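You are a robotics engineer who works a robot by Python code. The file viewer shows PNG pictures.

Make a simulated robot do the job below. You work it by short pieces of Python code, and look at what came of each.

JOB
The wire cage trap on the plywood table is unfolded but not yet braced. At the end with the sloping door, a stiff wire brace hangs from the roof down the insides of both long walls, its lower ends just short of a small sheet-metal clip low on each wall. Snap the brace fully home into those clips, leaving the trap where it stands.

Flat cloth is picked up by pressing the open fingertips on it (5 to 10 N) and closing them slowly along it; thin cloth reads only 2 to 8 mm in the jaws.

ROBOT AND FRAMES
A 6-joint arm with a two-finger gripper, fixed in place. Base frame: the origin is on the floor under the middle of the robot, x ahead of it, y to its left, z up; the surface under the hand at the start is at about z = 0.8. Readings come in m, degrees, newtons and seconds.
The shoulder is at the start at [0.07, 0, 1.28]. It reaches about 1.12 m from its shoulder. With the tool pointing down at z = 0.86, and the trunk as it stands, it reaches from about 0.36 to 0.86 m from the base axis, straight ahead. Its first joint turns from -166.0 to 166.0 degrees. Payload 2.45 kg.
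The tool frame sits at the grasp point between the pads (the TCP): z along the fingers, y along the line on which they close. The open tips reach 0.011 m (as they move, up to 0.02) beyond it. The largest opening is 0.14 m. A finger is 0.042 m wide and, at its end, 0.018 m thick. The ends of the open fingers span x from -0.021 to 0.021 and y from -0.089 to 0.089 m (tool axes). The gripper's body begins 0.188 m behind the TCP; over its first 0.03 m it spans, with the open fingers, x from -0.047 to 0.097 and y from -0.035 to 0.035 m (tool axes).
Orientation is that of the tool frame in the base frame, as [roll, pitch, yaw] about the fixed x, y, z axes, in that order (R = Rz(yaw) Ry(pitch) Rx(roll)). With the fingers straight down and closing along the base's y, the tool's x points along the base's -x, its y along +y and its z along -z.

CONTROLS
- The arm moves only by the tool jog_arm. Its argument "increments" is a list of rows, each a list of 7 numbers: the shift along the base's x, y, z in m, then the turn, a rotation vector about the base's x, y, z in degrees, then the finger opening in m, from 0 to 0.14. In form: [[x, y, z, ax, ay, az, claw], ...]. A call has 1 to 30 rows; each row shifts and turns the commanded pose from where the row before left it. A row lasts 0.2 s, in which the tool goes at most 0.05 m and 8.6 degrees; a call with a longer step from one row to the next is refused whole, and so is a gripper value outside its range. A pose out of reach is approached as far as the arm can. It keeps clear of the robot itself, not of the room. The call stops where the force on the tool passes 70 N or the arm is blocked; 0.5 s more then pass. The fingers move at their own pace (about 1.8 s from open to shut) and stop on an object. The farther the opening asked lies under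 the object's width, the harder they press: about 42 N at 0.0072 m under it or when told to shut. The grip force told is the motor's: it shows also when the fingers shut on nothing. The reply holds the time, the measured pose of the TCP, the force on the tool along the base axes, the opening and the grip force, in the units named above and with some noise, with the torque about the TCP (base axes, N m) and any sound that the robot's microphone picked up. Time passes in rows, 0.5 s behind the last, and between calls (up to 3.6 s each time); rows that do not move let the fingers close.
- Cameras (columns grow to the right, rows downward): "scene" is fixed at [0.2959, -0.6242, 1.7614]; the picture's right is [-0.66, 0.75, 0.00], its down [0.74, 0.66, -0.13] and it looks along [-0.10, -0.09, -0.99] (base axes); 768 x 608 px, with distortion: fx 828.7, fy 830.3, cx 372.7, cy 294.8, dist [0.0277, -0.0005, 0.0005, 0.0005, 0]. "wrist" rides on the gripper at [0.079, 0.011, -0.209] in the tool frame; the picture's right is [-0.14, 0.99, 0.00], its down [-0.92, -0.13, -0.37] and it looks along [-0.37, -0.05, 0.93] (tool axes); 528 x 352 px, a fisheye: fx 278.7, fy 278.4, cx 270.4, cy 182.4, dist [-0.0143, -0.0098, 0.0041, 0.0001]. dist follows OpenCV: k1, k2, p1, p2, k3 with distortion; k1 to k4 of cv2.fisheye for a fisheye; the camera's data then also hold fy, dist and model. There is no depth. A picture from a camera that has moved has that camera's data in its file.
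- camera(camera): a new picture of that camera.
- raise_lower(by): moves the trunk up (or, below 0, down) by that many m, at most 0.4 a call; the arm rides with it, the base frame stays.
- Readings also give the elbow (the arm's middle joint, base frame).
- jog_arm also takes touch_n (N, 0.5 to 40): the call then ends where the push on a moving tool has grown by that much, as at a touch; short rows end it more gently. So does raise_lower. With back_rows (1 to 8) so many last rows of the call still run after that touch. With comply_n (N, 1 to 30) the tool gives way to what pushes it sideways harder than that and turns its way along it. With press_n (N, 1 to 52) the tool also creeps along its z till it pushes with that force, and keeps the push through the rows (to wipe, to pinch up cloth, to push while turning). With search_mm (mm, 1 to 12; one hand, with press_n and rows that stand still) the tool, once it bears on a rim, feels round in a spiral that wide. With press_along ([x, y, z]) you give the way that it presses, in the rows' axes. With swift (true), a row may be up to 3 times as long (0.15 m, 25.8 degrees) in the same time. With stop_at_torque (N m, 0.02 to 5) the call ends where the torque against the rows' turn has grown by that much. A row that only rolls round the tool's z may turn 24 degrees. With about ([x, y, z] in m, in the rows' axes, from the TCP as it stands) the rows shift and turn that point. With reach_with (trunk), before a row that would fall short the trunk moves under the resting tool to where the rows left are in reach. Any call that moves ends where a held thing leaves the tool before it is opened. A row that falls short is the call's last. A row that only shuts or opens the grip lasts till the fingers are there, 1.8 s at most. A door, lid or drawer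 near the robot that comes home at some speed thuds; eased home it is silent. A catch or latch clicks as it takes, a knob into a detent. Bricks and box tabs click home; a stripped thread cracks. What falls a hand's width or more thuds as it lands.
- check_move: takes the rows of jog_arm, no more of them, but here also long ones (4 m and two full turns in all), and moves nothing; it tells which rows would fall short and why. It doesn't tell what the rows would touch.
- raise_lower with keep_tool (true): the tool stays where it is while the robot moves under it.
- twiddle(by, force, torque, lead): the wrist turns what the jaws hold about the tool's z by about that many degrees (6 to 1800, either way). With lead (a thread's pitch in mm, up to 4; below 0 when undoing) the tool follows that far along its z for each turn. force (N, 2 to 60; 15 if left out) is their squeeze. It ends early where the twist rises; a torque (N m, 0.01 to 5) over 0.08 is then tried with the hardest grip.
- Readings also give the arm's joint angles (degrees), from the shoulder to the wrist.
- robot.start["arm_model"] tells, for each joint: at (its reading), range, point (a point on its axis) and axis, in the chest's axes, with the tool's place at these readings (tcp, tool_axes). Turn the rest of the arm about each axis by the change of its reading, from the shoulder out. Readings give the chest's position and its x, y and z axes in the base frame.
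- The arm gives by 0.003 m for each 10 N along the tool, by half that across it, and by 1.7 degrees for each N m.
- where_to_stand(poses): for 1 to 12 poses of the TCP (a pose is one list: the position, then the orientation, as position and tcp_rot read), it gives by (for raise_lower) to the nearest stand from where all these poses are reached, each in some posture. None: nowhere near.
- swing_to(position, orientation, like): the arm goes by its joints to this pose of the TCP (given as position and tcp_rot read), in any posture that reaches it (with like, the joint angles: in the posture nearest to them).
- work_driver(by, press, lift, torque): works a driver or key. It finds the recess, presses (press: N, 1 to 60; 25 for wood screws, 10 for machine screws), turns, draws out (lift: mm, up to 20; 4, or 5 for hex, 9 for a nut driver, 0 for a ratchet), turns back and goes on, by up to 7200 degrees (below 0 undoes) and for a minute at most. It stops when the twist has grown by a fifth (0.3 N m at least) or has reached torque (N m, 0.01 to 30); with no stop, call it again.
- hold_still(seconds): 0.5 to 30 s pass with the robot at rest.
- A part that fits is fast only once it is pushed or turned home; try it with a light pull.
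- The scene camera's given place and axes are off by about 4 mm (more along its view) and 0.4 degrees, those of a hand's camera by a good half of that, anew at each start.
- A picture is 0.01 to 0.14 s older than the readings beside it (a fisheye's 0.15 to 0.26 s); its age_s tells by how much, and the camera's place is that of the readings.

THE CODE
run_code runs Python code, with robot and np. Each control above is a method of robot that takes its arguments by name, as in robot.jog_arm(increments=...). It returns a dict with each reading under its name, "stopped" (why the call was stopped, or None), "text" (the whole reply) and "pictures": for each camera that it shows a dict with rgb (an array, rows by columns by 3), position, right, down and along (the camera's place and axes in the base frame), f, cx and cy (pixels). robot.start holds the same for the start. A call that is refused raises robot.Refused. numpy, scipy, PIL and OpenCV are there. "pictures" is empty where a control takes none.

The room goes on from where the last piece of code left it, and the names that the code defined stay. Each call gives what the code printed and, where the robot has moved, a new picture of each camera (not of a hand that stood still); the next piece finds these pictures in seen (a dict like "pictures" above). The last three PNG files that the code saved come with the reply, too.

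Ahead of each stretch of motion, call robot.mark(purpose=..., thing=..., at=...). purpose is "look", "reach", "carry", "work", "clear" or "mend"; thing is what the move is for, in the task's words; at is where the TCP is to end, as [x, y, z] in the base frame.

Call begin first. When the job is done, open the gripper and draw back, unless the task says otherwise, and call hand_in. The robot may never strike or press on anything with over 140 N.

Request:
begin()

```text
The code runs in /workdir/runs/start0.
clock: 0.0
position: [0.0431, -0.5537, 1.084]
tcp_rot: [-180.0, 0.0, 180.0]
wrist_force: [0.4, -0.3, 0.5]
torque: [0.02, 0.0, -0.03]
opening: 0.1401
grasp_force: 0.0
joint angles: [92.8, 29.1, 0.0, 101.6, 0.0, 49.4, -92.8]
elbow: [0.0597, -0.2366, 1.6249]
trunk travel left (down, up): [-0.09, 0.14]
chest position: [0.0409, 0.0001, 1.2794]
chest axes: [[1.0, 0.0002, 0.0], [-0.0002, 1.0, 0.0], [0.0, 0.0, 1.0]]
at 0 s; pictures: scene, wrist
```

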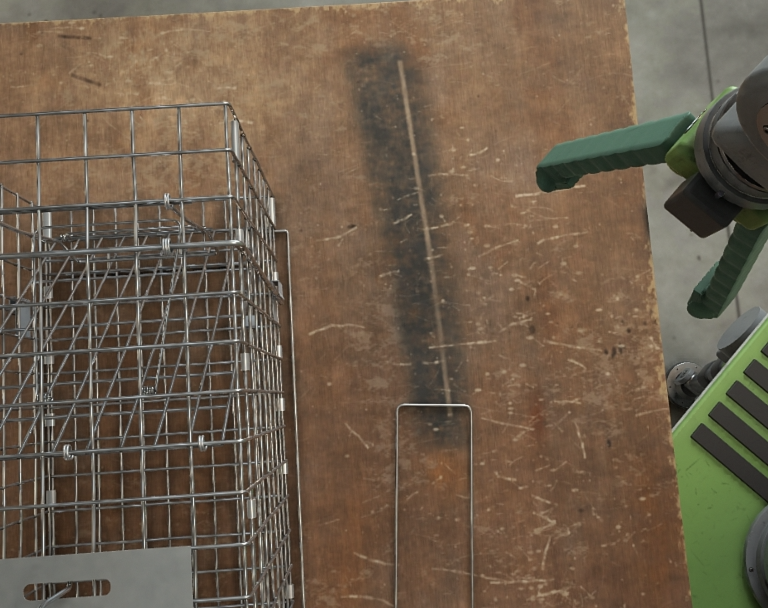

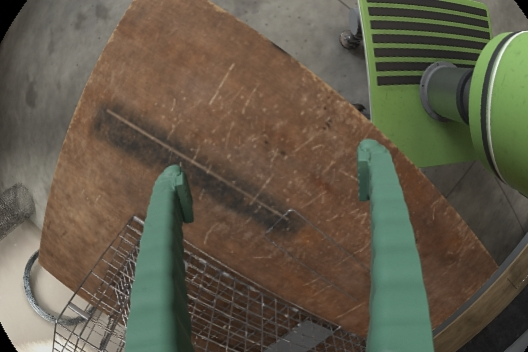

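```python
from PIL import Image
import cv2
s=robot.start
print({k:v for k,v in s.items() if k not in('pictures','text')})
for k,p in s['pictures'].items():
    print(k,{a:b for a,b in p.items() if a!='rgb'})
sc=s['pictures']['scene']; wr=s['pictures']['wrist']
def crop(p,box,z,name):
    im=Image.fromarray(p['rgb'] if isinstance(p,dict) else p).crop(box)
    im=im.resize((int(im.width*z),int(im.height*z)),Image.LANCZOS); im.save(name)
crop(sc,(0,80,320,400),4,'a.png')
crop(sc,(0,330,320,608),4,'b.png')
crop(wr,(0,180,400,352),4,'c.png')
```

```text
{'stopped': None, 'clock': 0.0, 'position': [0.0431, -0.5537, 1.084], 'tcp_rot': [-180.0, 0.0, 180.0], 'wrist_force': [0.4, -0.3, 0.5], 'torque': [0.02, 0.0, -0.03], 'opening': 0.1401, 'grasp_force': 0.0, 'joint angles': [92.8, 29.1, 0.0, 101.6, 0.0, 49.4, -92.8], 'elbow': [0.0597, -0.2366, 1.6249], 'trunk travel left (down, up)': [-0.09, 0.14], 'chest position': [0.0409, 0.0001, 1.2794], 'chest axes': [[1.0, 0.0002, 0.0], [-0.0002, 1.0, 0.0], [0.0, 0.0, 1.0]], 'arm_model': {'at': [92.78, 29.06, 0.0, 101.58, 0.0, 49.37, -92.79], 'range': [[-164.0, 164.0], [-84.0, 118.0], [0.0, 0.0], [2.0, 147.0], [-164.0, 164.0], [-115.0, 115.0], [-172.0, 172.0]], 'point': [[0.03, 0.0, -0.175], [0.03, 0.0, 0.0], [0.0271, -0.0605, 0.1091], [0.0185, -0.2368, 0.3442], [0.0127, -0.356, 0.2946], [0.0031, -0.5539, 0.1245], [0.0031, -0.5539, 0.0545]], 'axis': [[0.0, 0.0, -1.0], [0.9988, -0.0484, 0.0], [0.0, 0.0, 0.0], [0.9988, -0.0484, 0.0], [-0.0368, -0.758, -0.6512], [0.9988, -0.0484, 0.0], [0.0, 0.0001, -1.0]], 'slides': [False, False, False, False, False, False, False], 'tcp': [0.0031, -0.5539, -0.1955], 'tool_axes': [[-1.0, -0.0003, 0.0], [-0.0003, 1.0, 0.0001], [0.0, 0.0001, -1.0]]}}
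scene {'position': array([ 0.2959, -0.6242,  1.7614]), 'right': array([-0.6644,  0.7474,  0.    ]), 'down': array([ 0.7408,  0.6586, -0.1326]), 'along': array([-0.0991, -0.0881, -0.9912]), 'f': 828.7, 'cx': 372.7, 'cy': 294.8, 'fy': 830.3, 'dist': array([ 0.0277, -0.0005,  0.0005,  0.0005,  0.    ]), 'model': 'radial', 'age_s': 0.103}
wrist {'position': array([-0.0357, -0.5427,  1.2926]), 'right': array([1.378e-01, 9.905e-01, 5.000e-04]), 'down': array([ 0.9205, -0.1282,  0.369 ]), 'along': array([ 0.3656, -0.0504, -0.9294]), 'f': 278.7, 'cx': 270.4, 'cy': 182.4, 'fy': 278.4, 'dist': array([-0.0143, -0.0098,  0.0041,  0.0001]), 'model': 'fisheye', 'age_s': 0.224}
at 0 s; pictures: a.png, b.png, c.png
```

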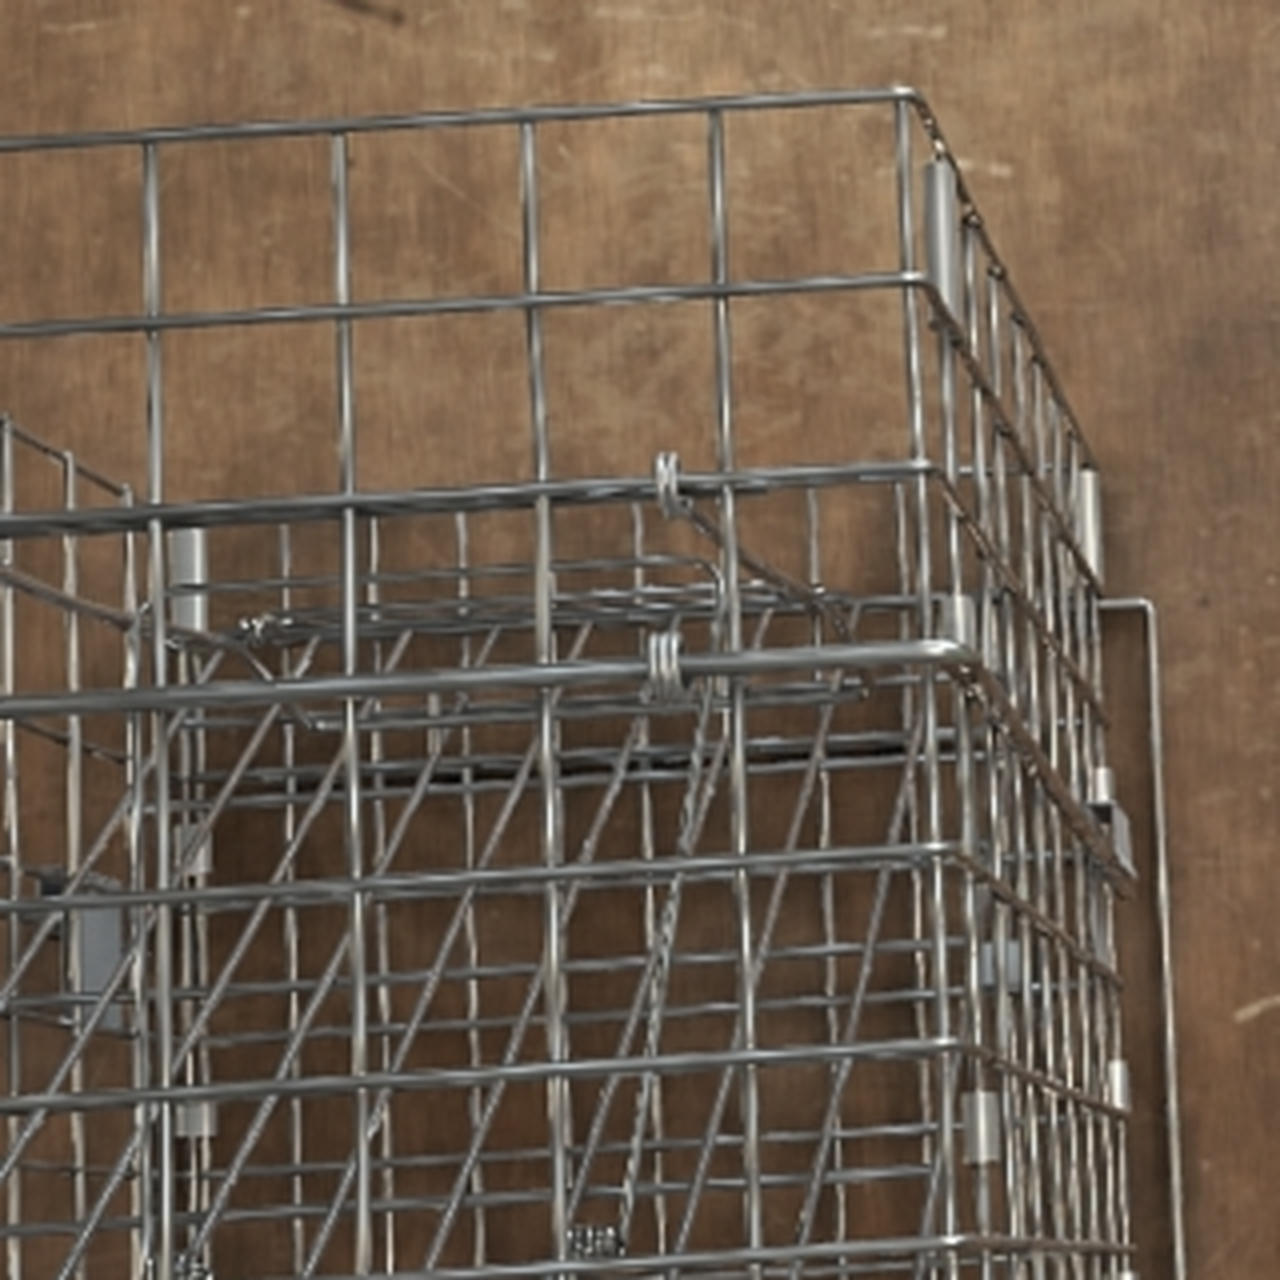

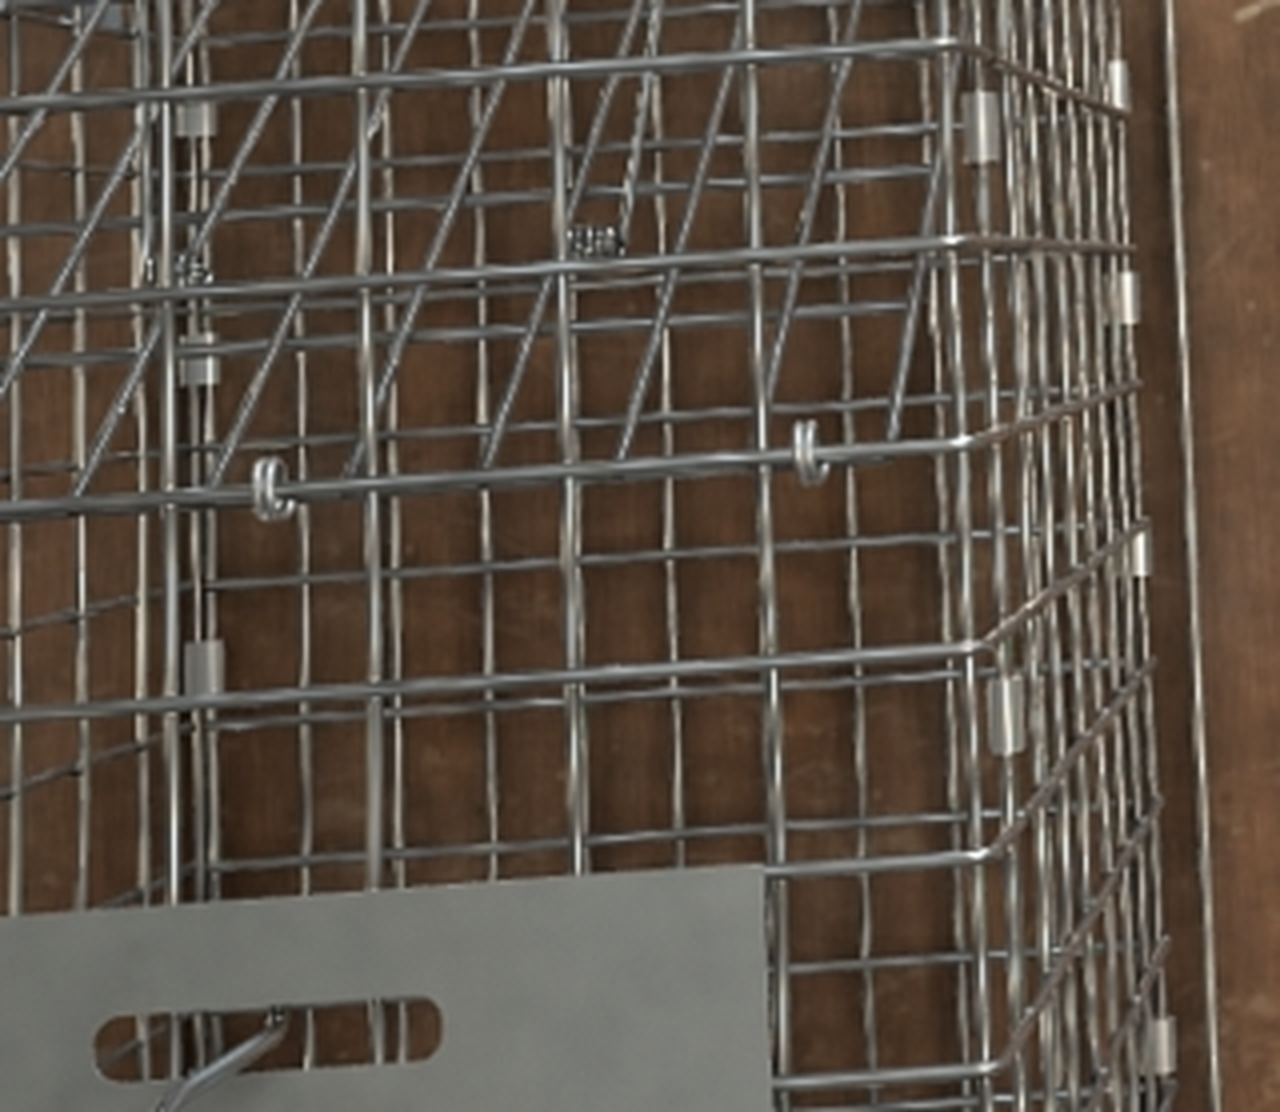

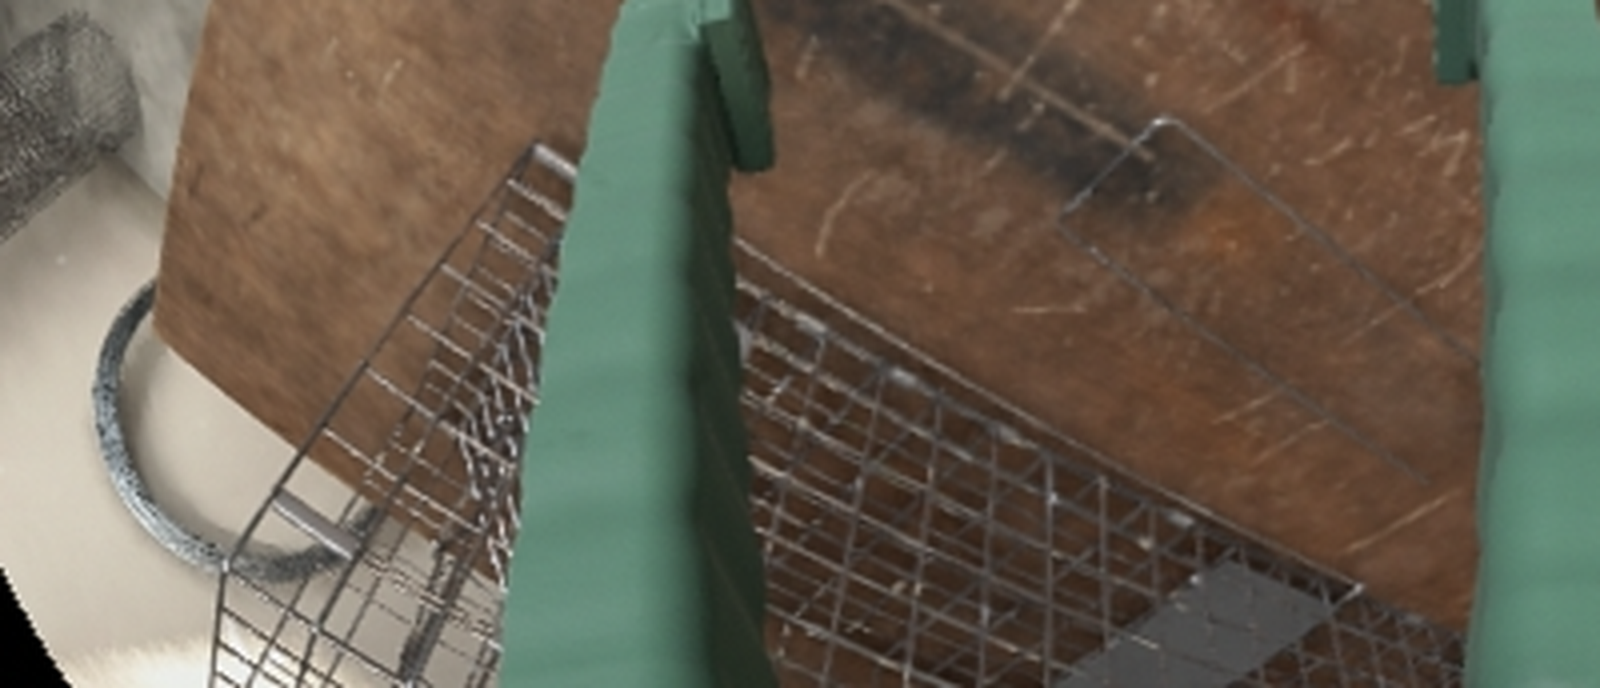

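```python
def ray(p,u,v):
    K=np.array([[p['f'],0,p['cx']],[0,p['fy'],p['cy']],[0,0,1.]])
    pt=np.array([[[u,v]]],float)
    if p['model']=='fisheye': n=cv2.fisheye.undistortPoints(pt,K,np.array(p['dist'],float))[0,0]
    else: n=cv2.undistortPoints(pt,K,np.array(p['dist'],float))[0,0]
    d=n[0]*np.array(p['right'])+n[1]*np.array(p['down'])+np.array(p['along'])
    return np.array(p['position'],float),d/np.linalg.norm(d)
def proj(p,P):
    P=np.atleast_2d(np.array(P,float))-p['position']
    c=np.stack([P@p['right'],P@p['down'],P@p['along']],1)
    k=p['dist']
    if p['model']=='fisheye':
        r=np.hypot(c[:,0],c[:,1])+1e-12; th=np.arctan2(r,c[:,2])
        td=th*(1+k[0]*th**2+k[1]*th**4+k[2]*th**6+k[3]*th**8)
        x=c[:,0]/r*td;y=c[:,1]/r*td
    else:
        a=c[:,0]/c[:,2];b=c[:,1]/c[:,2];r2=a*a+b*b
        f=1+k[0]*r2+k[1]*r2**2+k[4]*r2**3
        x=a*f+2*k[2]*a*b+k[3]*(r2+2*a*a);y=b*f+k[2]*(r2+2*b*b)+2*k[3]*a*b
    return np.stack([x*p['f']+p['cx'],y*p['fy']+p['cy']],1)
def onz(p,u,v,z):
    o,d=ray(p,u,v);return o+d*(z-o[2])/d[2]
def tri(obs):
    A=np.zeros((3,3));b=np.zeros(3);rs=[ray(*x) for x in obs]
    for o,d in rs:
        M=np.eye(3)-np.outer(d,d);A+=M;b+=M@o
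    P=np.linalg.solve(A,b)
    return P,[round(float(np.linalg.norm(np.cross(P-o,d))),4) for o,d in rs]
def avg(cam,n=8):
    ps=[robot.camera(camera=cam)['pictures'][cam] for i in range(n)]
    p=dict(ps[-1]);p['rgb']=np.mean([q['rgb'].astype(float) for q in ps],0).round().astype(np.uint8)
    return p
np.set_printoptions(precision=4,suppress=True)
S0=avg('scene');W0=avg('wrist')
print('floor corner',tri([(S0,273,197),(W0,133.5,216)]))
print('roof corner',tri([(S0,226,102.5),(W0,56,321)]))
print('loose wire corner',tri([(S0,470,405.5),(W0,290.5,210)]),tri([(S0,398,405.5),(W0,264.5,234)]))
crop(S0,(190,170,310,370),7,'a.png')
crop(S0,(0,170,120,370),7,'b.png')
crop(S0,(80,180,260,300),7,'c.png')
```

```text
floor corner (array([ 0.1918, -0.8741,  0.8082]), [0.0003, 0.0003])
roof corner (array([ 0.1942, -0.8723,  1.1209]), [0.0004, 0.0004])
loose wire corner (array([ 0.2215, -0.5395,  0.8009]), [0.0016, 0.0016]) (array([ 0.2764, -0.6006,  0.7904]), [0.0021, 0.0021])
at 0 s; pictures: a.png, b.png, c.png
```

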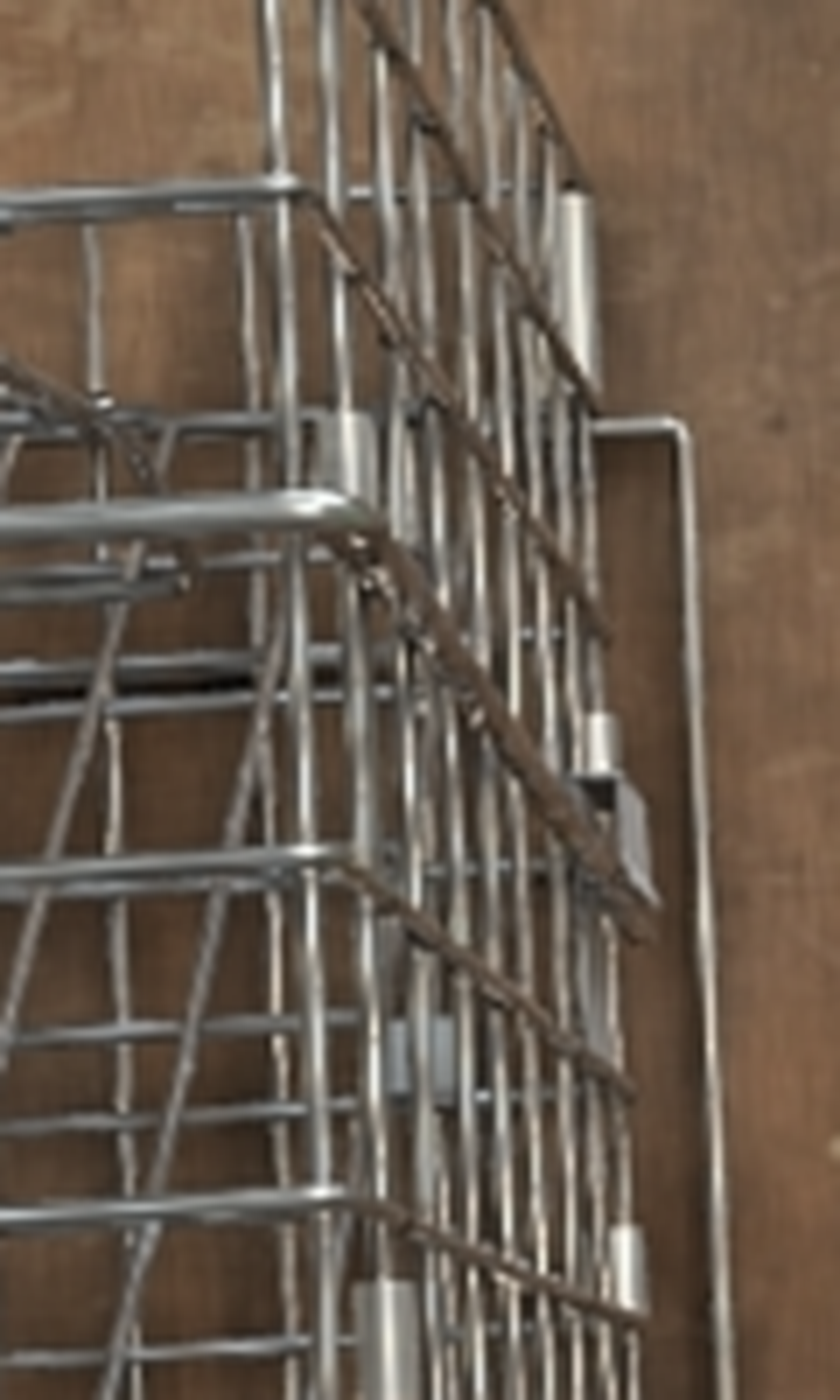

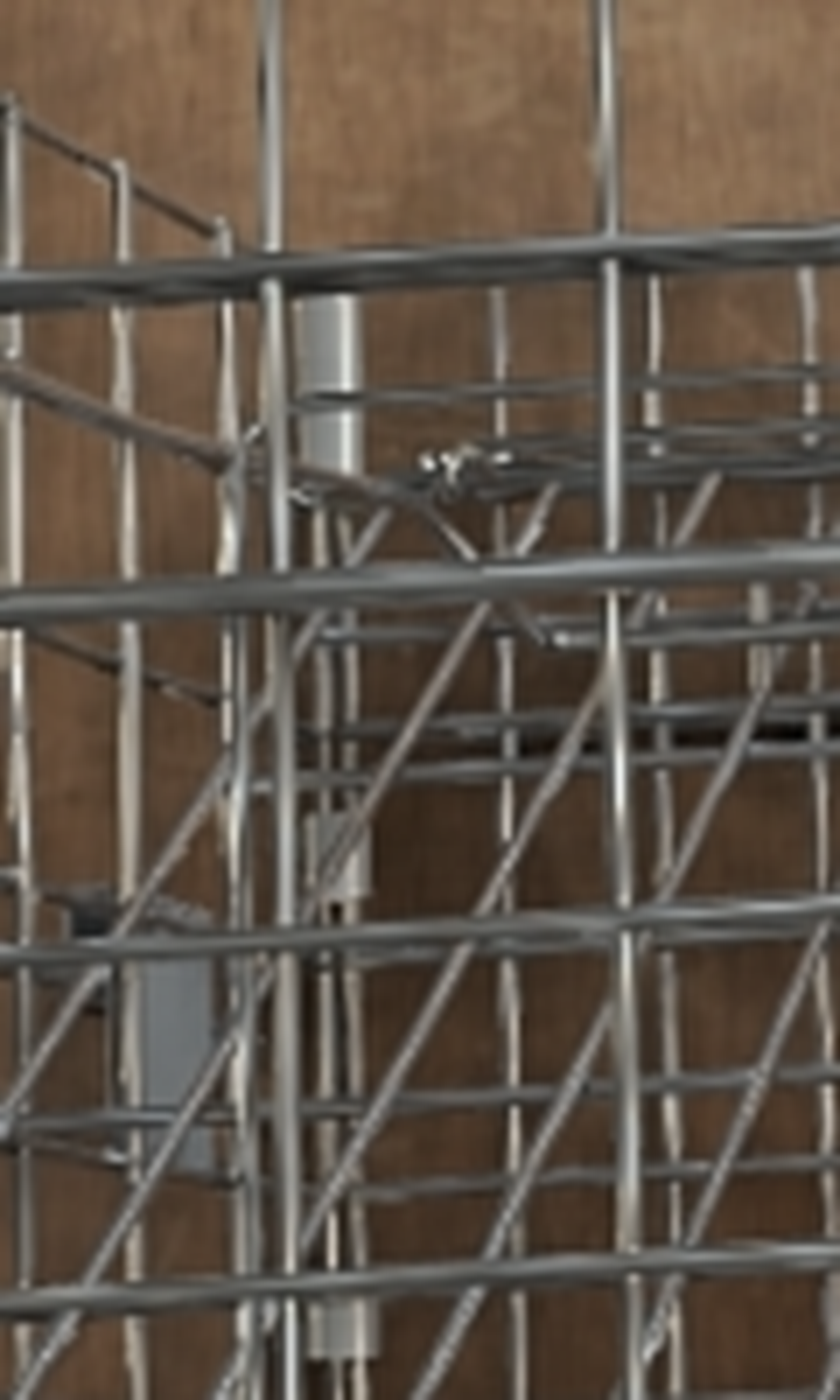

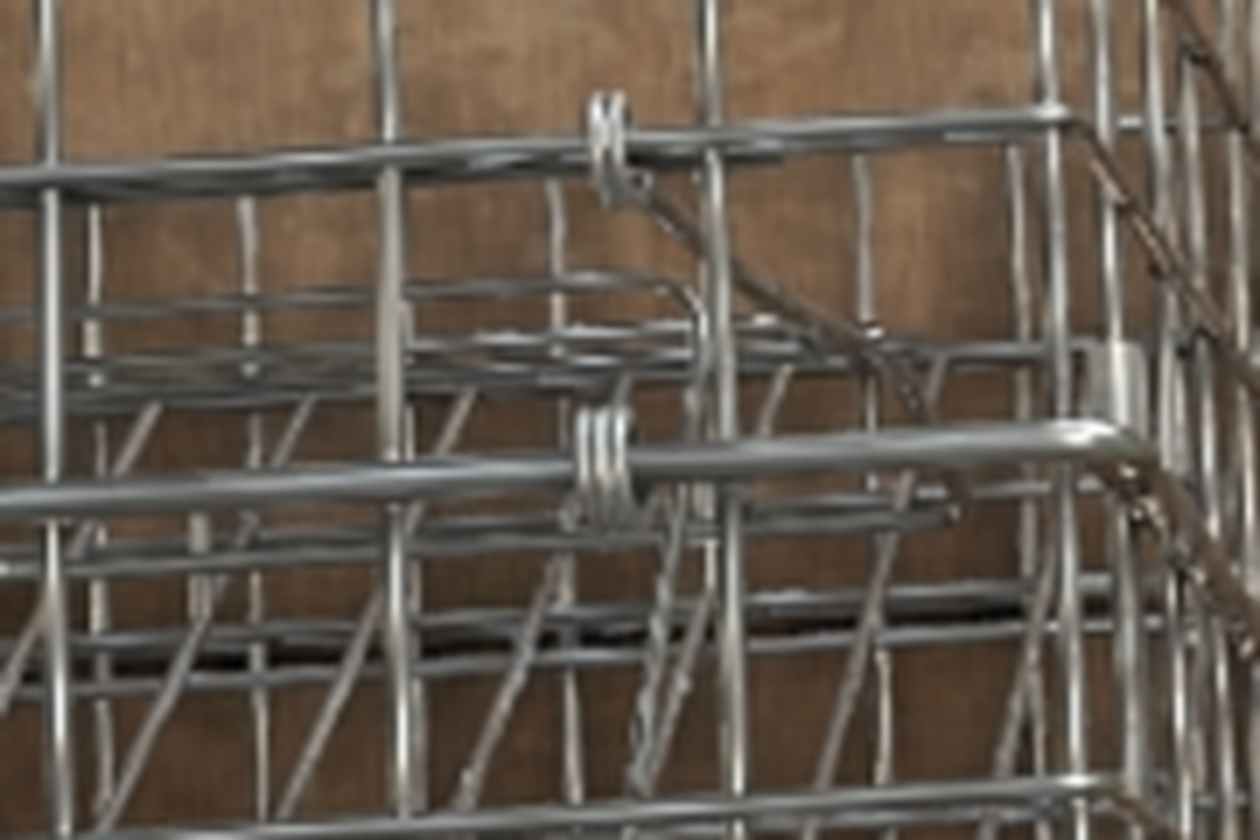

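```python
a=onz(S0,226,102.5,1.115);b=onz(S0,246,597,1.115);c=onz(S0,0,115.5,1.115)
print(a,b,c,(b-a)/np.linalg.norm(b-a),(c-a)/np.linalg.norm(c-a))
a2=onz(S0,272.5,197,0.805);b2=onz(S0,289.5,590,0.805);c2=onz(S0,47,212,0.805)
print(a2,b2,c2,(b2-a2)/np.linalg.norm(b2-a2),np.linalg.norm(c2-a2))
U=(b-a)/np.linalg.norm(b-a);V=np.array([U[1],-U[0],0]);Z=np.array([0,0,1.]);O=np.array([a2[0],a2[1],0])
def C(P):P=np.array(P)-O;return np.array([P@U,P@V,P[2]])
def Wd(u,v,z):return O+u*U+v*V+z*Z
def onv(p,x,y,v):
    o,d=ray(p,x,y);return C(o+d*(v-(o-O)@V)/(d@V))
print(U,V,np.degrees(np.arctan2(U[1],U[0])))
print('cam',C(S0['position']),'tcp',C(s['position']),'shoulder',C([0.07,0,1.28]))
for nm,pt in dict(braceTop=(236,243),doorhinge=(203,443),lockh=(167,201)).items():print(nm,C(onz(S0,*pt,1.115)))
for v in(-0.015,-0.01,-0.005,0,0.005):print(v,'legend',onv(S0,282,303,v),'clip',onv(S0,279,281,v),onv(S0,283.5,299,v),onv(S0,275,320,v))
for v in (0.26,0.265,0.27):print(v,[onv(S0,*pt,v) for pt in[(20,300),(30,301),(20,337),(30,337),(9,298)]])
crop(S0,(255,260,300,335),16,'a.png')
crop(S0,(0,275,60,350),16,'b.png')
crop(W0,(150,230,290,330),9,'c.png')
```

```text
[ 0.193  -0.8748  1.115 ] [ 0.4641 -0.6014  1.115 ] [ 0.322  -1.0027  1.115 ] [0.7041 0.7101 0.    ] [ 0.7104 -0.7038  0.    ]
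[ 0.192  -0.8751  0.805 ] [ 0.5075 -0.5594  0.805 ] [ 0.3814 -1.0605  0.805 ] [0.7069 0.7073 0.    ] 0.26503822458739323
[0.7041 0.7101 0.    ] [ 0.7101 -0.7041  0.    ] 45.242296388376566
cam [ 0.2514 -0.1029  1.7614] tcp [ 0.1234 -0.332   1.084 ] shoulder [ 0.5356 -0.7028  1.28  ]
braceTop [ 0.117  -0.0027  1.115 ]
doorhinge [0.2711 0.0288 1.115 ]
lockh [0.0795 0.0507 1.115 ]
-0.015 legend [ 0.1393 -0.015   0.902 ] clip [ 0.1189 -0.015   0.9212] [ 0.1328 -0.015   0.8843] [ 0.1646 -0.015   0.9747]
-0.01 legend [ 0.1329 -0.01    0.8531] clip [ 0.1114 -0.01    0.8734] [ 0.126  -0.01    0.8344] [ 0.1597 -0.01    0.93  ]
-0.005 legend [ 0.1265 -0.005   0.8042] clip [ 0.1039 -0.005   0.8256] [ 0.1193 -0.005   0.7845] [ 0.1548 -0.005   0.8852]
0 legend [ 0.1201 -0.      0.7553] clip [ 0.0963 -0.      0.7778] [0.1125 0.     0.7346] [ 0.1498 -0.      0.8405]
0.005 legend [0.1138 0.005  0.7064] clip [0.0888 0.005  0.73  ] [0.1058 0.005  0.6847] [0.1449 0.005  0.7957]
0.26 [array([0.1177, 0.26  , 0.8939]), array([0.1155, 0.26  , 0.8684]), array([0.1566, 0.26  , 0.8945]), array([0.1546, 0.26  , 0.8691]), array([0.119 , 0.26  , 0.9204])]
0.265 [array([0.1158, 0.265 , 0.882 ]), array([0.1136, 0.265 , 0.8561]), array([0.1553, 0.265 , 0.8825]), array([0.1532, 0.265 , 0.8568]), array([0.1171, 0.265 , 0.9088])]
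0.27 [array([0.114, 0.27 , 0.87 ]), array([0.1117, 0.27  , 0.8438]), array([0.154 , 0.27  , 0.8706]), array([0.1519, 0.27  , 0.8445]), array([0.1153, 0.27  , 0.8972])]
at 0 s; pictures: a.png, b.png, c.png
```

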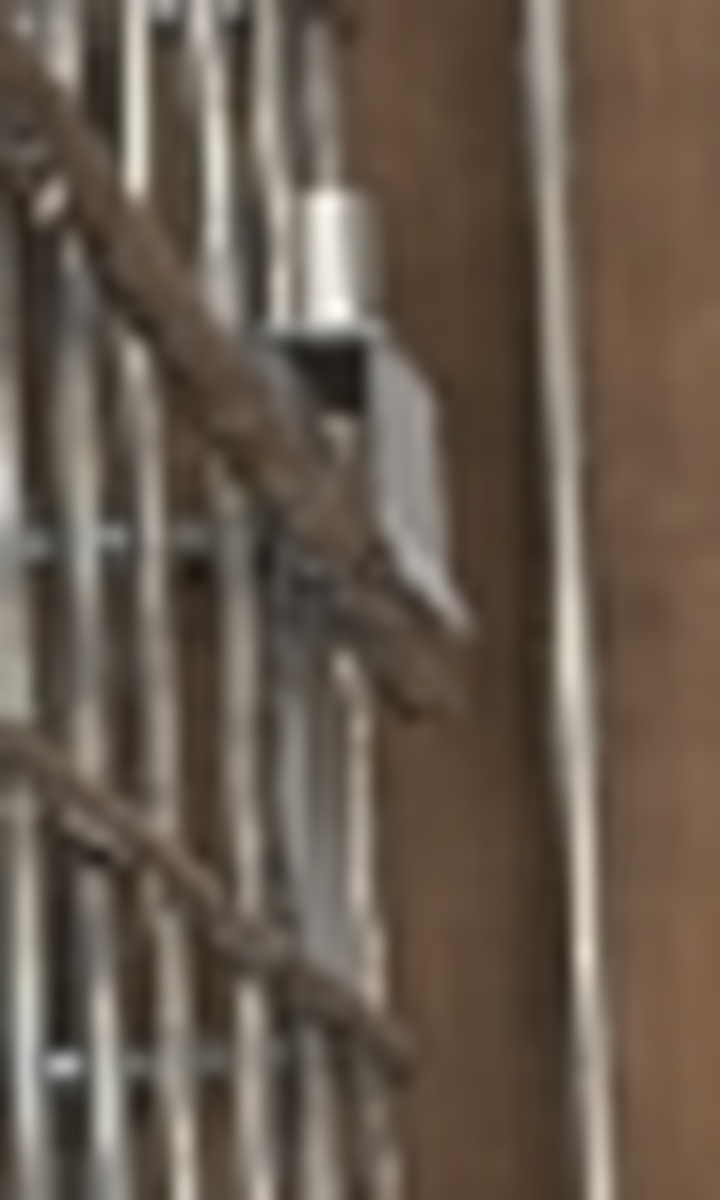

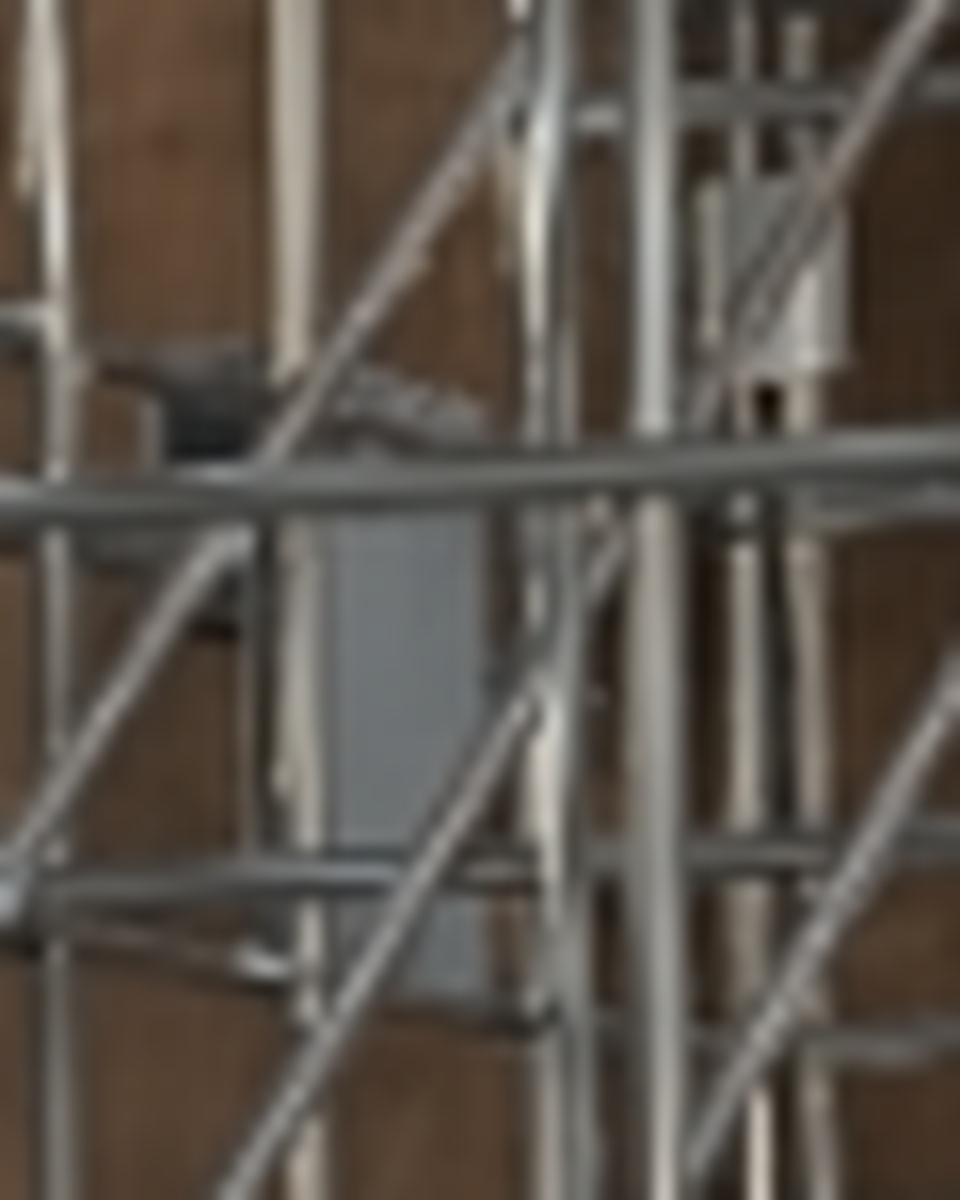

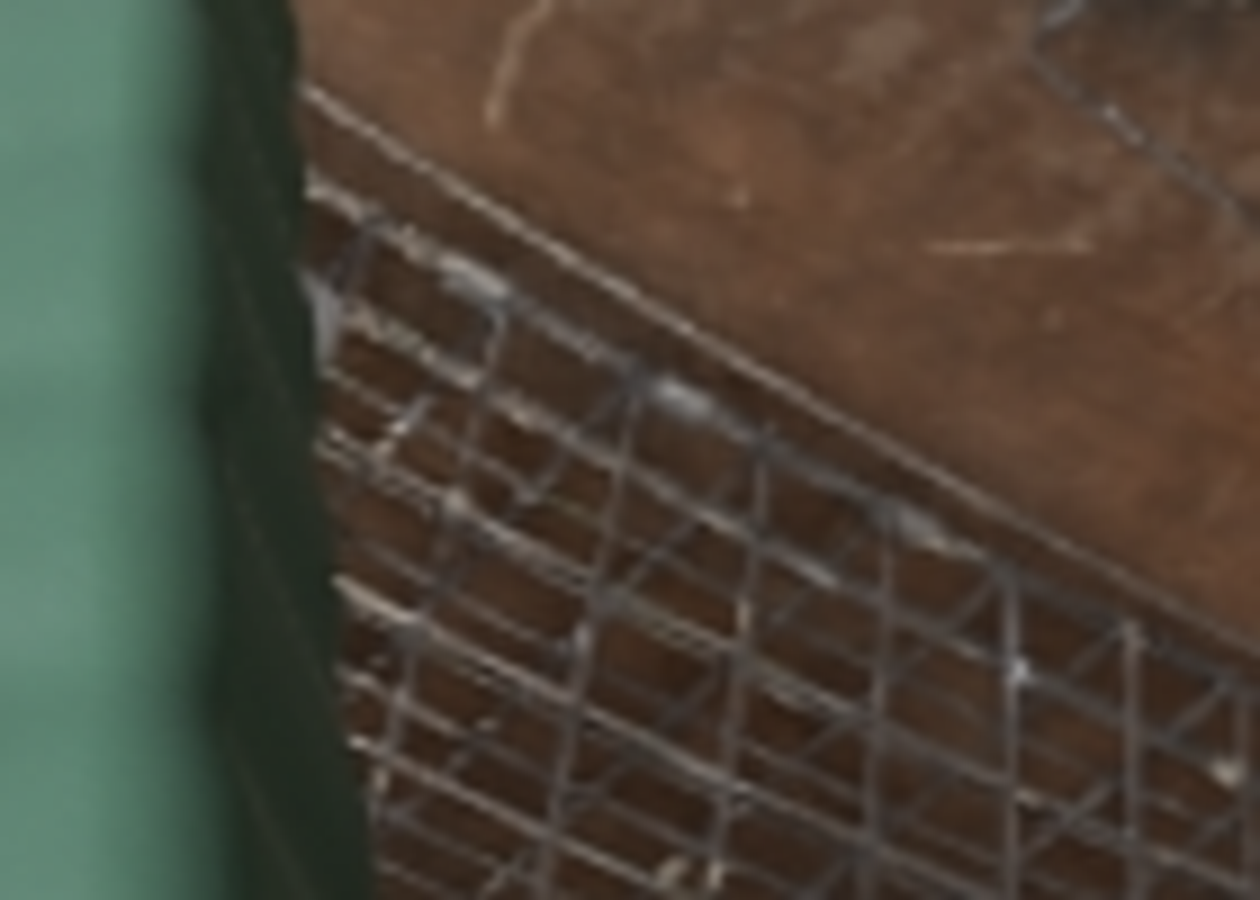

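```python
from scipy.spatial.transform import Rotation as Rot
crop(S0,(520,60,768,340),4,'a.png')
crop(W0,(120,120,440,300),4,'b.png')
def Rt(tilt,top=True,yaw=0):
    t=np.radians(tilt);y=np.radians(yaw)
    h=V*np.cos(y)-U*np.sin(y)
    z=h*np.cos(t)-Z*np.sin(t);x=h*np.sin(t)+Z*np.cos(t)
    if not top:x=-x
    return np.stack([x,np.cross(z,x),z],1)
R0=Rot.from_euler('xyz',s['tcp_rot'],degrees=True).as_matrix();print(R0)
for top in(True,False):
  for tilt in(10,20,30):
    R=Rt(tilt,top);rv=Rot.from_matrix(R@R0.T).as_rotvec(degrees=True)
    d=Wd(0.125,-0.10,0.91)-np.array(s['position']);n=20
    rows=[[*(d/n),*(rv/n),0.07]]*n+[[*(Wd(0.125,-0.02,0.87)-Wd(0.125,-0.10,0.91)),0,0,0,0.07]]
    print(top,tilt,np.linalg.norm(rv),robot.check_move(increments=rows)['text'])
```

```text
[[-1.  0. -0.]
 [ 0.  1. -0.]
 [ 0. -0. -1.]]
True 10 146.08582221998915 would fall short: row 6, 7, 8, 9, 10, 11, 12, 13, 14, 15, 16, 17, 18, 19, 20, 21 (row 6: the arm can't take that pose from this posture; short by 0.004 m and 2.0 degrees; another posture of the arm reaches the last pose; with reach_with the robot looks for a place from which the rows are in reach)
True 20 143.65547181465115 would fall short: row 7, 8, 9, 10, 11, 12, 13, 14, 15, 16, 17, 18, 19, 20, 21 (row 7: the arm can't take that pose from this posture; short by 0.006 m and 3.0 degrees; another posture of the arm reaches the last pose; with reach_with the robot looks for a place from which the rows are in reach)
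True 30 141.49630727516623 would fall short: row 8, 9, 10, 11, 12, 13, 14, 15, 16, 17, 18, 19, 20, 21 (row 8: the arm can't take that pose from this posture; short by 0.004 m and 2.0 degrees; another posture of the arm reaches the last pose; with reach_with the robot looks for a place from which the rows are in reach)
False 10 89.79817955864014 every row is in reach
False 20 81.5186142890675 every row is in reach
False 30 73.58646702929079 every row is in reach
at 0 s; pictures: scene, wrist, a.png, b.png
```

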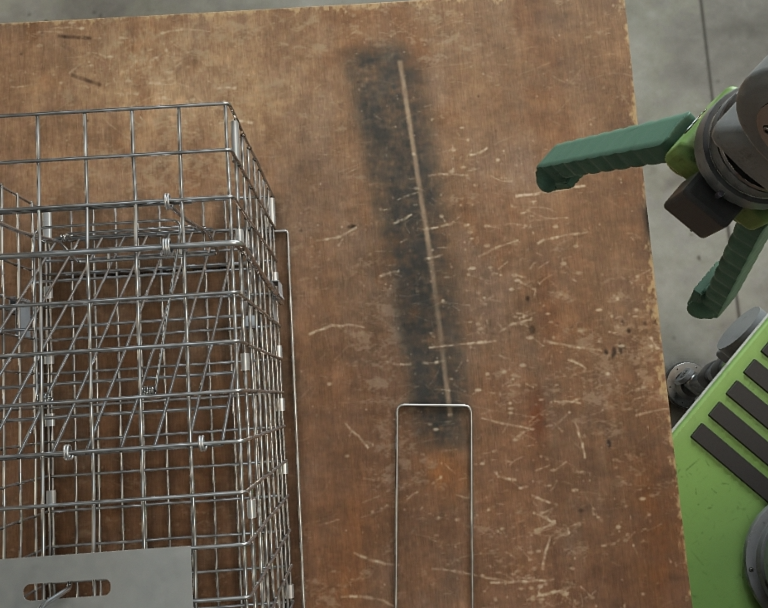

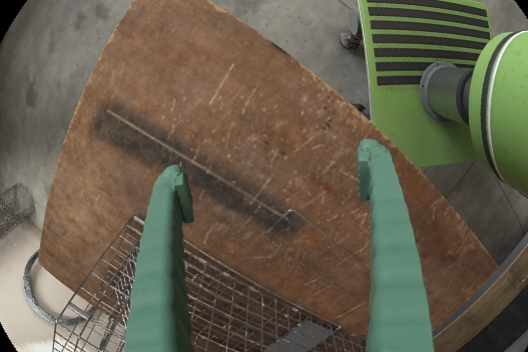

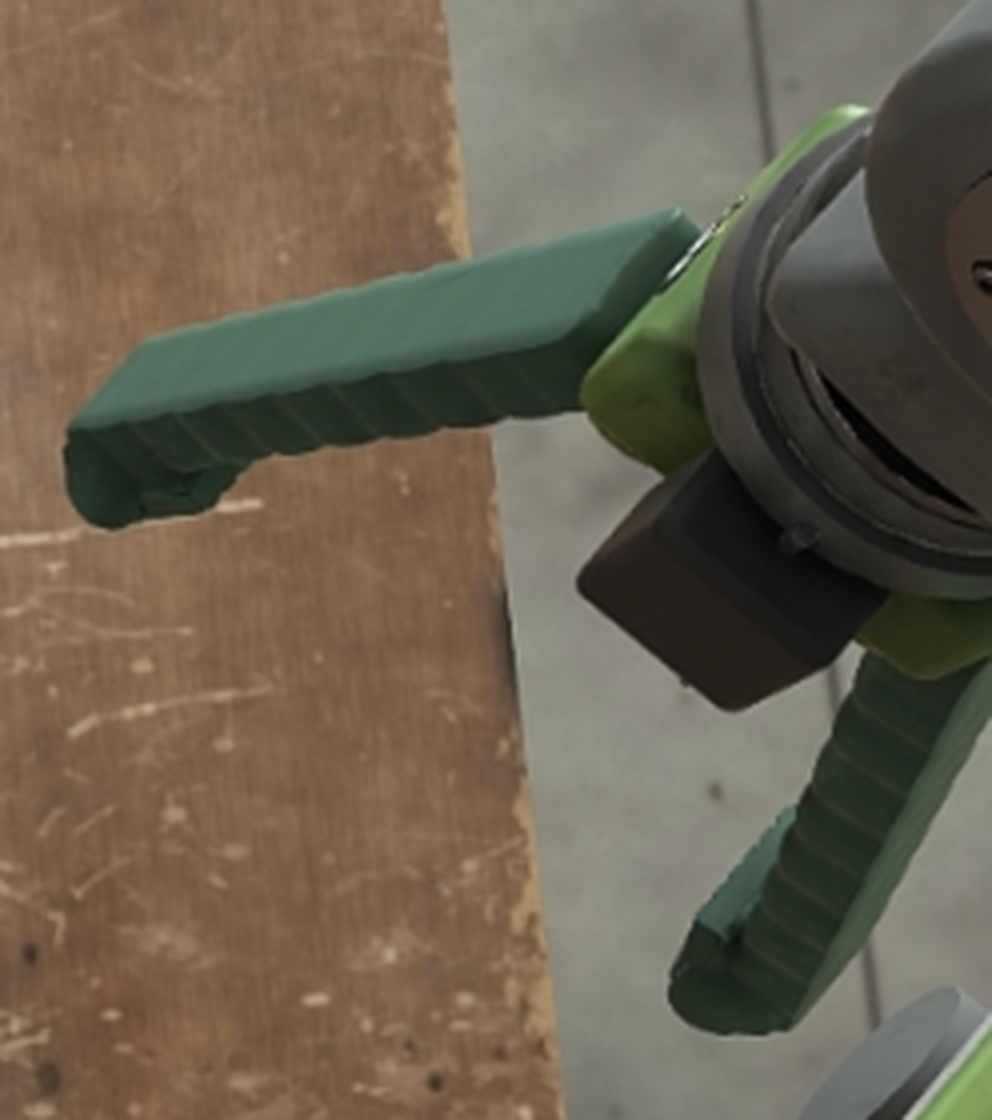

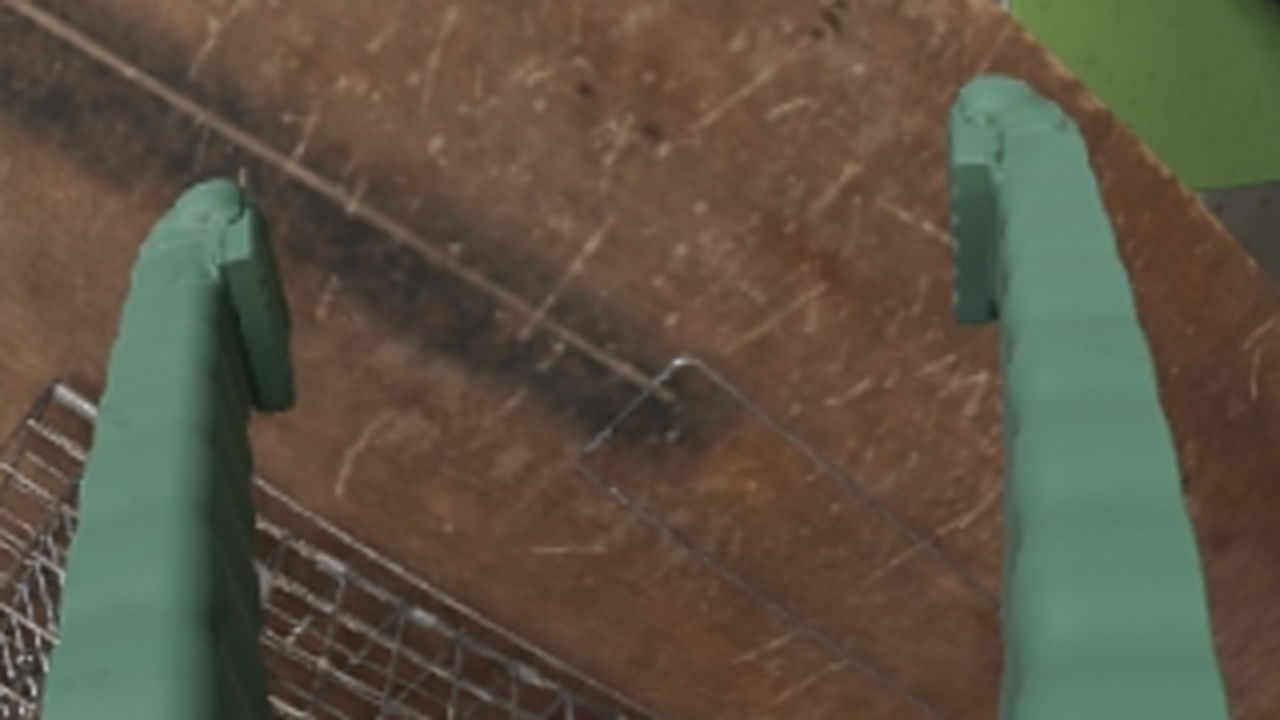

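```python
from scipy.optimize import least_squares
am=s['arm_model'];CH=np.array(s['chest position'])
def fk(q):
    R=np.eye(3);t=np.zeros(3);pts=[]
    for i in range(7):
        ax=np.array(am['axis'][i]);p=np.array(am['point'][i]);pts.append(R@p+t+CH)
        if not ax.any():continue
        Ri=Rot.from_rotvec(ax/np.linalg.norm(ax)*np.radians(q[i]-am['at'][i])).as_matrix()
        t=t+R@(p-Ri@p);R=R@Ri
    return R@np.array(am['tcp'])+t+CH,R@np.array(am['tool_axes']).T,pts
def ik(P,R,q0):
    def f(q):
        p,r,_=fk(q);return np.r_[(p-P)*5,Rot.from_matrix(r@R.T).as_rotvec(),(q-q0)*1e-6]
    return least_squares(f,np.array(q0,float)).x
R=Rt(30,False);rv=Rot.from_matrix(R@R0.T).as_rotvec();q=np.array(am['at']);P0=np.array(s['position']);P1=Wd(0.122,-0.085,0.92)
for k in np.linspace(0,1,11):
    Rk=Rot.from_rotvec(rv*k).as_matrix()@R0
    q=ik(P0+(P1-P0)*k,Rk,q);print(q.round(0),C(fk(q)[2][3]),C(fk(q)[2][5]))
for i,y in enumerate([102.5,149,196,243,292,341]):print(C(onz(S0,226+2*i,y,1.115)))
print([onv(S0,x,y,0.265) for x,y in[(1.5,184),(17,193),(31.5,202),(45,211)]])
```

```text
[ 93.  29.   0. 102.   0.  49. -93.] [ 0.3598 -0.544   1.6237] [ 0.1235 -0.3321  1.404 ]
[ 94.  31.   0. 102.   8.  46. -96.] [ 0.3474 -0.5409  1.6155] [ 0.1114 -0.3395  1.3858]
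[  96.   33.   -0.  102.   17.   42. -100.] [ 0.3345 -0.5374  1.6062] [ 0.1018 -0.3472  1.3639]
[  97.   35.   -0.  102.   28.   39. -106.] [ 0.3213 -0.5331  1.5954] [ 0.0948 -0.3549  1.3384]
[  97.   38.    0.  103.   40.   36. -114.] [ 0.3075 -0.5276  1.5825] [ 0.0905 -0.3619  1.3096]
[  98.   41.   -0.  104.   55.   34. -123.] [ 0.2935 -0.5206  1.5671] [ 0.0889 -0.3676  1.2776]
[  98.   44.    0.  104.   70.   34. -134.] [ 0.2793 -0.5119  1.5486] [ 0.0902 -0.3717  1.2426]
[  98.   48.    0.  104.   85.   36. -144.] [ 0.2657 -0.5011  1.5265] [ 0.0942 -0.3736  1.205 ]
[  98.   53.   -0.  104.   99.   40. -153.] [ 0.2534 -0.4883  1.5005] [ 0.1009 -0.3729  1.1651]
[  97.   57.    0.  103.  110.   45. -159.] [ 0.2434 -0.4733  1.4704] [ 0.1103 -0.3692  1.1233]
[  95.   62.    0.  101.  120.   50. -163.] [ 0.2369 -0.4564  1.4364] [ 0.122  -0.3621  1.08  ]
[0.0009 0.0005 1.115 ]
[0.0398 0.0005 1.115 ]
[0.0786 0.0005 1.115 ]
[0.1168 0.0004 1.115 ]
[0.156  0.0005 1.115 ]
[0.1946 0.0005 1.115 ]
[array([0.0007, 0.265 , 0.9248]), array([0.0004, 0.265 , 0.8875]), array([0.0008, 0.265 , 0.8495]), array([0.002 , 0.265 , 0.8111])]
at 0 s; pictures: none, as the robot has not moved
```

```python
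for tilt in(5,10,20,30,45):
    for z in(0.87,0.92):
        qq=ik(Wd(0.122,-0.015,z),Rt(tilt,False),q);print(tilt,z,qq.round(0),C(fk(qq)[2][5]))
```

```text
5 0.87 [  93.   87.    0.   78.  130.   75. -169.] [ 0.122  -0.3338  0.8979]
5 0.92 [  93.   80.    0.   85.  130.   75. -169.] [ 0.122  -0.3338  0.9479]
10 0.87 [  93.   84.    0.   81.  129.   70. -168.] [ 0.122  -0.3301  0.9256]
10 0.92 [  93.   77.    0.   87.  129.   70. -168.] [ 0.122  -0.3301  0.9756]
20 0.87 [  92.   77.    0.   86.  127.   59. -165.] [ 0.122  -0.3157  0.9795]
20 0.92 [  92.   71.    0.   91.  126.   58. -164.] [ 0.122  -0.3157  1.0295]
30 0.87 [  90.   71.    0.   87.  122.   47. -159.] [ 0.122  -0.2921  1.03  ]
30 0.92 [  90.   65.    0.   92.  121.   46. -157.] [ 0.122  -0.2921  1.08  ]
45 0.87 [  87.   66.    0.   85.  103.   29. -138.] [ 0.122  -0.2413  1.0963]
45 0.92 [  87.   60.    0.   87.   98.   29. -132.] [ 0.122  -0.2413  1.1463]
at 0 s; pictures: none, as the robot has not moved
```

```python
cmdP=np.array(s['position']);cmdR=R0.copy();cmdG=0.14
def plan(P,R,g,n,ease=True):
    k=np.linspace(0,1,n+1)
    if ease:k=(1-np.cos(np.pi*k))/2
    d=P-cmdP;rv=Rot.from_matrix(R@cmdR.T).as_rotvec(degrees=True)
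    return [[*map(float,d*dk),*map(float,rv*dk),float(cmdG+(g-cmdG)*kk)] for dk,kk in zip(np.diff(k),k[1:])]
def rep(r):
    F=np.array(r['wrist_force']);T=np.array(r['torque'])
    print('stopped',r['stopped'],'| tcp',C(r['position']),r['tcp_rot'],'| F uvz',np.round([F@U,F@V,F[2]],1),'T',np.round([T@U,T@V,T[2]],2),'| open',r['opening'],r['grasp_force'],{k:v for k,v in r.items() if 'sound' in k or 'hear' in k})
def go(P,R,g,n,ease=True,**kw):
    global cmdP,cmdR,cmdG
    r=robot.jog_arm(increments=plan(P,R,g,n,ease),**kw)
    cmdP=P.copy() if not r['stopped'] else np.array(r['position']);cmdR=R;cmdG=g
    rep(r);return r
P1=Wd(0.122,-0.07,0.915);R1=Rt(25,False)
print(robot.check_move(increments=plan(P1,R1,0.08,15))['text'])
robot.mark(purpose='reach',thing='wire brace',at=P1.tolist())
r=go(P1,R1,0.08,15);print(r['text'])
W1=avg('wrist');S1=avg('scene')
crop(W1,(170,70,370,270),6,'a.png');crop(S1,(230,190,430,380),6,'b.png')
```

```text
every row is in reach
stopped None | tcp [ 0.1223 -0.0698  0.916 ] [-179.9, 64.8, 135.2] | F uvz [-1.1 -0.  -0.5] T [0.   0.   0.02] | open 0.0789 0.0 {}
clock: 3.6
position: [0.2285, -0.7392, 0.916]
tcp_rot: [-179.9, 64.8, 135.2]
wrist_force: [-0.8, -0.8, -0.5]
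torque: [0.0, 0.0, 0.02]
opening: 0.0789
grasp_force: 0.0
joint angles: [95.0, 66.1, 0.0, 98.6, 122.8, 55.6, -165.8]
elbow: [0.0359, -0.3918, 1.4122]
joints allow a turn about the tool's z of: [330.0, 0.0]
trunk travel left (down, up): [-0.09, 0.14]
chest position: [0.0408, 0.0001, 1.2794]
chest axes: [[1.0, 0.0, 0.0001], [0.0, 1.0, 0.0], [-0.0001, 0.0, 1.0]]
at 4 s; pictures: scene, wrist, a.png, b.png
```

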